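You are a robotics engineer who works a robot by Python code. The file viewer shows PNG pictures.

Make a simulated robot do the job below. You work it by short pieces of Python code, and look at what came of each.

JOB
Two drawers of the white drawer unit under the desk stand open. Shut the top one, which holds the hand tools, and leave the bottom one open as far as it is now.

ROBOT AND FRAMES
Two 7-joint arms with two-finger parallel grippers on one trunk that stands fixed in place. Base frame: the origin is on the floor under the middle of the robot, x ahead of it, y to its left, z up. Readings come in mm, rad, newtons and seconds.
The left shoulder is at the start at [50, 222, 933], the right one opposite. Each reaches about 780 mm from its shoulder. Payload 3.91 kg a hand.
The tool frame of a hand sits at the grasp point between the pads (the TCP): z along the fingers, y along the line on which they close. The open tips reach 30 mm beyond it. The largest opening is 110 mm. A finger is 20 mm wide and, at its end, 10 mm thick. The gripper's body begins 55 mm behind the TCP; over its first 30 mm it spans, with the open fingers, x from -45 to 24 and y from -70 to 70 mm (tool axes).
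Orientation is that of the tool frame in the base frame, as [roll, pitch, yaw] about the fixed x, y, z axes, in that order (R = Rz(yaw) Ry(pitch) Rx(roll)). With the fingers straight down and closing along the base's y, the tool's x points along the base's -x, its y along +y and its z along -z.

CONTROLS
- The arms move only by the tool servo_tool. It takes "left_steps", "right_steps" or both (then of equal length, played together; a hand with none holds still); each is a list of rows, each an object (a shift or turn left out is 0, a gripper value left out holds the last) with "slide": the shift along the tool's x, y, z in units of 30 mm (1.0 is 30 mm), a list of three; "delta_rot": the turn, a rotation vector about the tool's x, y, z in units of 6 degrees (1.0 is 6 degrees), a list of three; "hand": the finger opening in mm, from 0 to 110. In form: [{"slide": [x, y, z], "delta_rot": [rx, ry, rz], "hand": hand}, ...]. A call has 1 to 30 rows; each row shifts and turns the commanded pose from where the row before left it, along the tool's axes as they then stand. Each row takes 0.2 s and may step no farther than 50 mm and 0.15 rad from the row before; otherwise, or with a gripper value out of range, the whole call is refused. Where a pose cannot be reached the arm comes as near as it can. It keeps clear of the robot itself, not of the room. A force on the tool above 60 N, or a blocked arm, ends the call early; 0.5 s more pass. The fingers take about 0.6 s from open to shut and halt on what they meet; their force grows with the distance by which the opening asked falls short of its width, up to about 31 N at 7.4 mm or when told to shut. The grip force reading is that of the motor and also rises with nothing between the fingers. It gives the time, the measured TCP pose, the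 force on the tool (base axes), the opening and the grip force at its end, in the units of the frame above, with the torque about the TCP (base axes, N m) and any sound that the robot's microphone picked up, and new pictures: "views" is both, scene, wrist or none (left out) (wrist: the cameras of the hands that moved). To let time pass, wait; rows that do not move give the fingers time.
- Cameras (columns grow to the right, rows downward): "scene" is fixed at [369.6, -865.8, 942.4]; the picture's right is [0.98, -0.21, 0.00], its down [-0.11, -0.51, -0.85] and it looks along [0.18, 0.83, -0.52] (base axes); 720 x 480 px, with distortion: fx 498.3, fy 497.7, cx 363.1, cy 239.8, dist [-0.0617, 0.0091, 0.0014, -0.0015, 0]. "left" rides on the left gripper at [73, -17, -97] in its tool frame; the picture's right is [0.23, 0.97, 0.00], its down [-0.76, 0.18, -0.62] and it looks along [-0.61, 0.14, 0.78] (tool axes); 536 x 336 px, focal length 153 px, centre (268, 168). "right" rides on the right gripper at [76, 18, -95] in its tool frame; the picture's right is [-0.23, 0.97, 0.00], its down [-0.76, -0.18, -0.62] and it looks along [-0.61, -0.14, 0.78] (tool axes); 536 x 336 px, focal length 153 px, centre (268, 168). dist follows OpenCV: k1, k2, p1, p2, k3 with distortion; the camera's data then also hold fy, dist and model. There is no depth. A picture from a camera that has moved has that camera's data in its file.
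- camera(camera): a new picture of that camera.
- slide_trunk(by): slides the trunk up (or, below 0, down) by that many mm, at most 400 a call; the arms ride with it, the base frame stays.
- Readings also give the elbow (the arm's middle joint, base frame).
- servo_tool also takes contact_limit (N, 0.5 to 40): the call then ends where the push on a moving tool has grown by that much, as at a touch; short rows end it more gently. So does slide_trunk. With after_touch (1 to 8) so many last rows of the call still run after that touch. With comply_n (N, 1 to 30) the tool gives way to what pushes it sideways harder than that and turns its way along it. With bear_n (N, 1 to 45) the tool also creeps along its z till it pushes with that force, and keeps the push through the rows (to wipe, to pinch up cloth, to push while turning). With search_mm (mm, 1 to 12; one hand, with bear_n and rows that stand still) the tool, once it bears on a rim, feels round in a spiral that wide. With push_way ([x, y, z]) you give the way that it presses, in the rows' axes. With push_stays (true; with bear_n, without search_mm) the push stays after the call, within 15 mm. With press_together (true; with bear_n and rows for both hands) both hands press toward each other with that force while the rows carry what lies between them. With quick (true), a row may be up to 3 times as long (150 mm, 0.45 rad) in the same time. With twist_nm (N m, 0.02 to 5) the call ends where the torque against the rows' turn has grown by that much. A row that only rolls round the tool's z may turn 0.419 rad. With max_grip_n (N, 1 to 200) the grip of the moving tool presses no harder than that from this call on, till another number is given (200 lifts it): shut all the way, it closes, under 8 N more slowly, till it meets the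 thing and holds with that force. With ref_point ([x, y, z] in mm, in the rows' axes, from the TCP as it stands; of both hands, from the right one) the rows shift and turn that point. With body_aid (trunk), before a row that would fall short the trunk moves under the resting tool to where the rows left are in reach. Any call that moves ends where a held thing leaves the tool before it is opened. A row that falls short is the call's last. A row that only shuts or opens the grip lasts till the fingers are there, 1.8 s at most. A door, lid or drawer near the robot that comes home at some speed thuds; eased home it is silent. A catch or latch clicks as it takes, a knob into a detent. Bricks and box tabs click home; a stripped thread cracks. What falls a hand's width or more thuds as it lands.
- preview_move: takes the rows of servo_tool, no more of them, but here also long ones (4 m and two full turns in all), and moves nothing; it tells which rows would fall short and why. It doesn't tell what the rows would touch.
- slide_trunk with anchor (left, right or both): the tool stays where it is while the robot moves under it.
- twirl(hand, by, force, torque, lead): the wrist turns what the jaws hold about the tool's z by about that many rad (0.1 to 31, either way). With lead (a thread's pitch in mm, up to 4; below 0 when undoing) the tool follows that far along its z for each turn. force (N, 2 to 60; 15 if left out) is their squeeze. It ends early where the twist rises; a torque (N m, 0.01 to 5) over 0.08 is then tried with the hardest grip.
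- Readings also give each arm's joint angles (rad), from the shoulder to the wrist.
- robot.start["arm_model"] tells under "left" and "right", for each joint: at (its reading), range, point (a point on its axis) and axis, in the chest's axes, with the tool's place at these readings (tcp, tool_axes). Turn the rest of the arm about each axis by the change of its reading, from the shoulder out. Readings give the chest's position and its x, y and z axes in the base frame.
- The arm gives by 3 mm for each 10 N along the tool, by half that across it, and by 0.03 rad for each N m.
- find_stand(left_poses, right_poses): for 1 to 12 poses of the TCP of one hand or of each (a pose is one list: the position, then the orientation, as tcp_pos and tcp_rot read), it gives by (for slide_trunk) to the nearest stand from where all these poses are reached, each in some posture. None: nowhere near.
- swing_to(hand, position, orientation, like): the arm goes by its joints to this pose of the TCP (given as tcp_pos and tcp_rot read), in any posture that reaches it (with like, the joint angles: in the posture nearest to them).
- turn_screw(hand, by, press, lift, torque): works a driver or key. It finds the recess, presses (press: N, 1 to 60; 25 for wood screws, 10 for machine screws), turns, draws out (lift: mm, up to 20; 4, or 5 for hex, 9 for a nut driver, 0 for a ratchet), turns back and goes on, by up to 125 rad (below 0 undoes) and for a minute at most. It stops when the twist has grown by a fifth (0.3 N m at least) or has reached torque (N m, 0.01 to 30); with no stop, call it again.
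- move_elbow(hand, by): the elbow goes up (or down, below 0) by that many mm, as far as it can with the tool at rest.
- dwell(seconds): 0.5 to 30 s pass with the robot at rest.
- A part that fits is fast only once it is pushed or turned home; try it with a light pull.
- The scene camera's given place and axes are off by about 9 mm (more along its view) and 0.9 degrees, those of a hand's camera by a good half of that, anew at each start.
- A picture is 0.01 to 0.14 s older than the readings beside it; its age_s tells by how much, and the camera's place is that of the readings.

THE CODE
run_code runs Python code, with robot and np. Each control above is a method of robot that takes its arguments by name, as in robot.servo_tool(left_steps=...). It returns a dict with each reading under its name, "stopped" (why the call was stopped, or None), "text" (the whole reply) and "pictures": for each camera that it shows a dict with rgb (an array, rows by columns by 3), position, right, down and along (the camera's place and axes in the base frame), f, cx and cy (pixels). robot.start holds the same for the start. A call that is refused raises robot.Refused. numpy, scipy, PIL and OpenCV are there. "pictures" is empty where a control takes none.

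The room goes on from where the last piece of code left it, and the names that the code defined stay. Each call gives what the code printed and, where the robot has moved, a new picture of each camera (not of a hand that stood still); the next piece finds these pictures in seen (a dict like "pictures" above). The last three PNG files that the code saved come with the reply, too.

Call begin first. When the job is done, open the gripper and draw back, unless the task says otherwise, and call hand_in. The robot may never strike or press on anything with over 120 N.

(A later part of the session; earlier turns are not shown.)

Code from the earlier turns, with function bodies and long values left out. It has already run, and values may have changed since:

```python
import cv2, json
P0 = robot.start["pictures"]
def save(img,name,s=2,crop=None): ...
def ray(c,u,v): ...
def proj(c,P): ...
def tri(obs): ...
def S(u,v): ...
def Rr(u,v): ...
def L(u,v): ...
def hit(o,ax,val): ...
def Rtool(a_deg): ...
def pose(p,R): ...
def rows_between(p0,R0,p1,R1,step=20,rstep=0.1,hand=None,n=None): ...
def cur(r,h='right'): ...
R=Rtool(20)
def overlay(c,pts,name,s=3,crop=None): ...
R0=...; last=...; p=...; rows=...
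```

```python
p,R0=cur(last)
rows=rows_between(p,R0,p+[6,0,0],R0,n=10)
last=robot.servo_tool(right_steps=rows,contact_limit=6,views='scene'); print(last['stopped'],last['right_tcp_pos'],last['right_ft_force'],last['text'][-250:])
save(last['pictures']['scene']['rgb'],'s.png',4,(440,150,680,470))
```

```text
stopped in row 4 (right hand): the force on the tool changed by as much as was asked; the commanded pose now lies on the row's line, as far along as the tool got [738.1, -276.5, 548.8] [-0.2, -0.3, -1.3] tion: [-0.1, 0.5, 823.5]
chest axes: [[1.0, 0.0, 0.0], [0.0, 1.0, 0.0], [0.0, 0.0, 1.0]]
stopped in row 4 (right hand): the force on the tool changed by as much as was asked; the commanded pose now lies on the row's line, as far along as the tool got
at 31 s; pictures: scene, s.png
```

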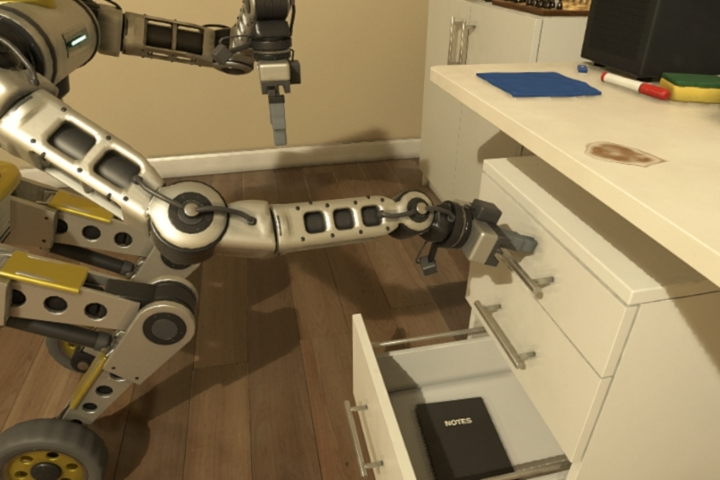

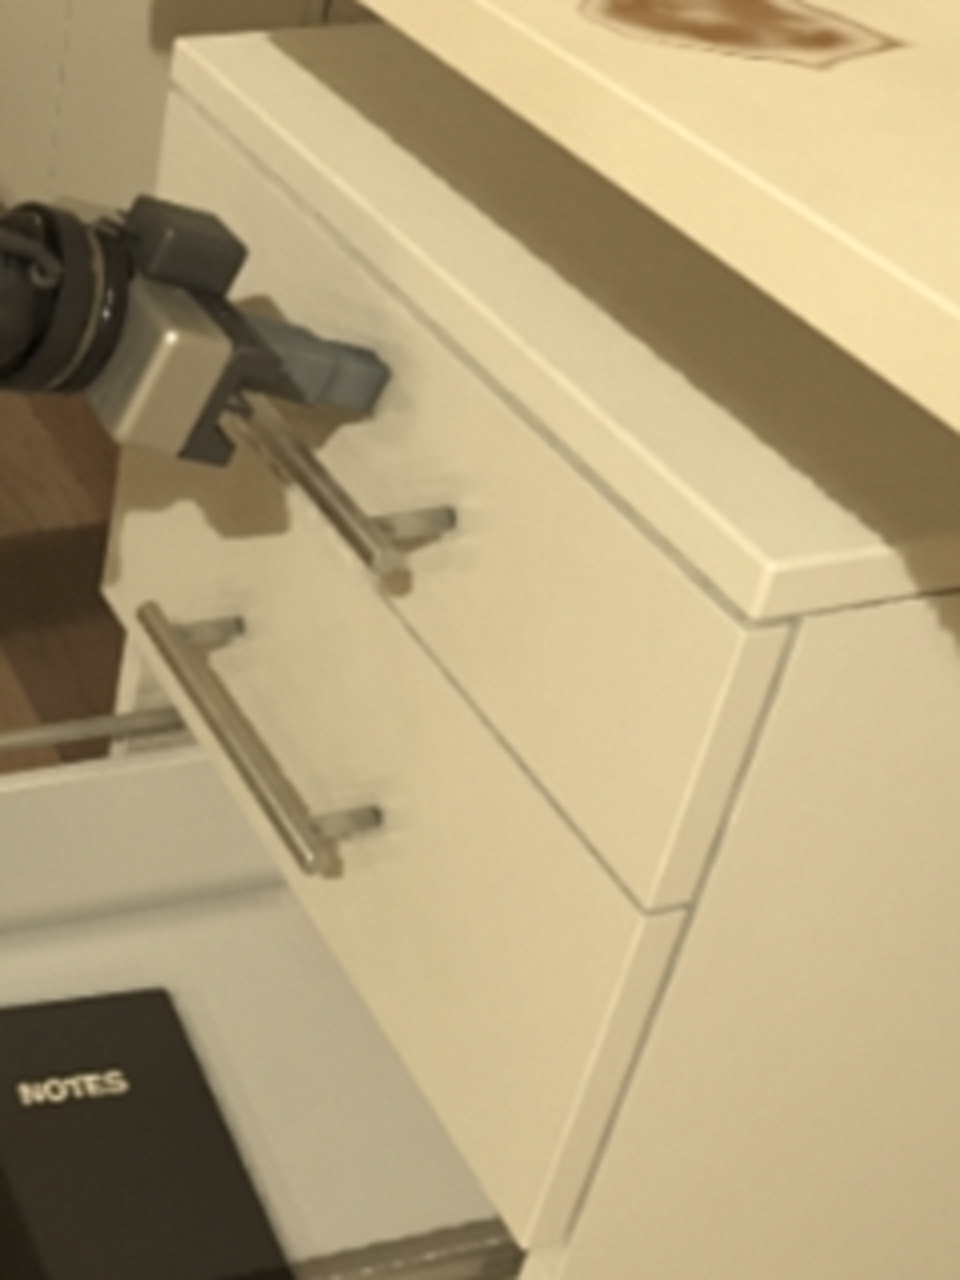

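```python
p,R0=cur(last)
rows=rows_between(p,R0,[690,-277,556],R,step=8)+rows_between([690,-277,556],R,[480,-277,600],R,step=16)
print(robot.preview_move(right_steps=rows)['text'])
last=robot.servo_tool(right_steps=rows); print(last['stopped'],last['right_tcp_pos'])
last=robot.servo_tool(right_steps=[{"hand":110}],max_grip_n=200)
last=robot.dwell(seconds=4); print(last['text'])
now=robot.camera(camera='scene')['pictures']['scene']['rgb']
a=P0['scene']['rgb']
x0,y0,x1,y1=330,300,640,480
save(np.vstack([a[y0:y1,x0:x1],now[y0:y1,x0:x1]]),'cmp.png',3)
g=lambda im:cv2.cvtColor(im,cv2.COLOR_RGB2GRAY).astype(np.float32)
print('bottom drawer shift px',cv2.phaseCorrelate(g(a)[385:480,335:415],g(now)[385:480,335:415]))
```

```text
every row is in reach
None [480.5, -280.1, 600.0]
t: 40.5
left_tcp_pos: [403.2, 13.7, 677.5]
left_tcp_rot: [-3.141, 0.001, -3.141]
left_ft_force: [-0.5, 0.4, 0.1]
left_mean force: [-0.04, -0.09, 0.02]
left_ft_torque: [-0.02, 0.02, 0.02]
left_width: 110.1
left_gripper_force: 0.1
left_joint angles: [1.285, 0.216, -1.093, 1.721, 1.332, -2.009, 1.382]
left_elbow: [335.2, 269.2, 750.8]
right_tcp_pos: [480.5, -280.2, 600.2]
right_tcp_rot: [3.139, 1.217, -3.136]
right_ft_force: [-0.2, 0.9, 0.0]
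right_mean force: [-0.07, -0.03, 0.01]
right_ft_torque: [-0.01, 0.03, -0.03]
right_width: 109.0
right_gripper_force: 0.1
right_joint angles: [0.028, 0.925, -0.37, 2.196, -0.07, -0.845, 1.018]
right_elbow: [71.9, -457.5, 642.6]
trunk travel left (down, up): [-66.0, 417.0]
chest position: [-0.1, 0.5, 823.8]
chest axes: [[1.0, 0.0, 0.0], [0.0, 1.0, 0.0], [0.0, 0.0, 1.0]]
bottom drawer shift px ((0.001000743959252759, -0.0375477491596925), 0.998393256838123)
at 41 s; pictures: scene, right, cmp.png
```

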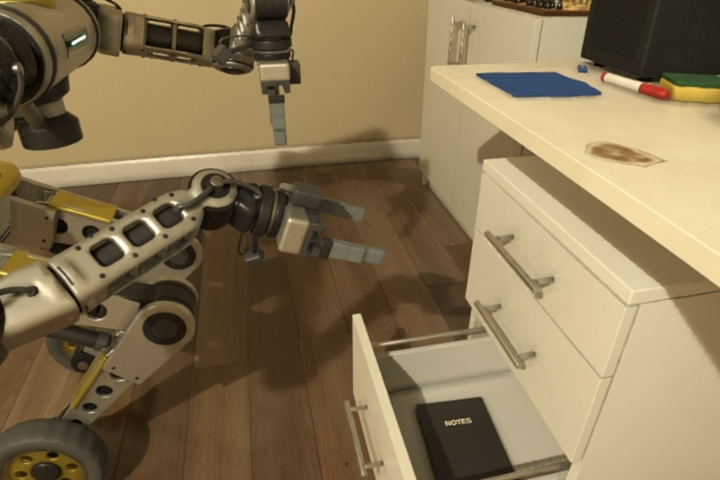

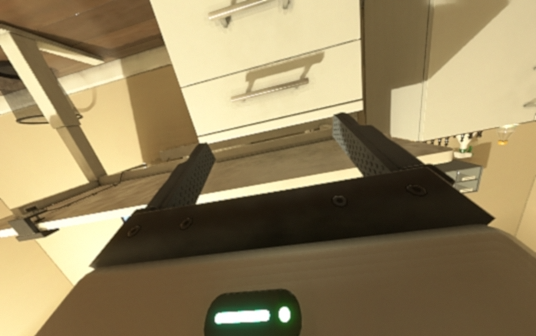

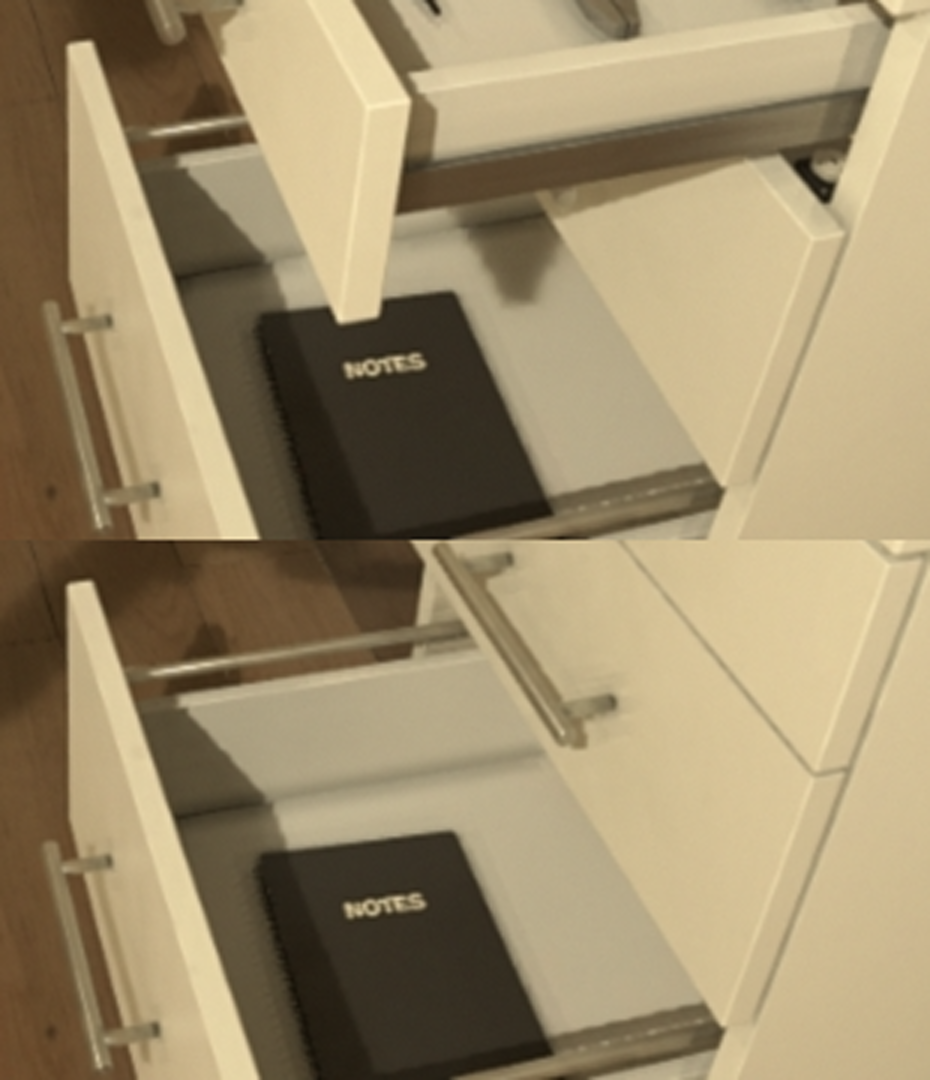

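Request:
hand_in()

```text
Handed in.
```

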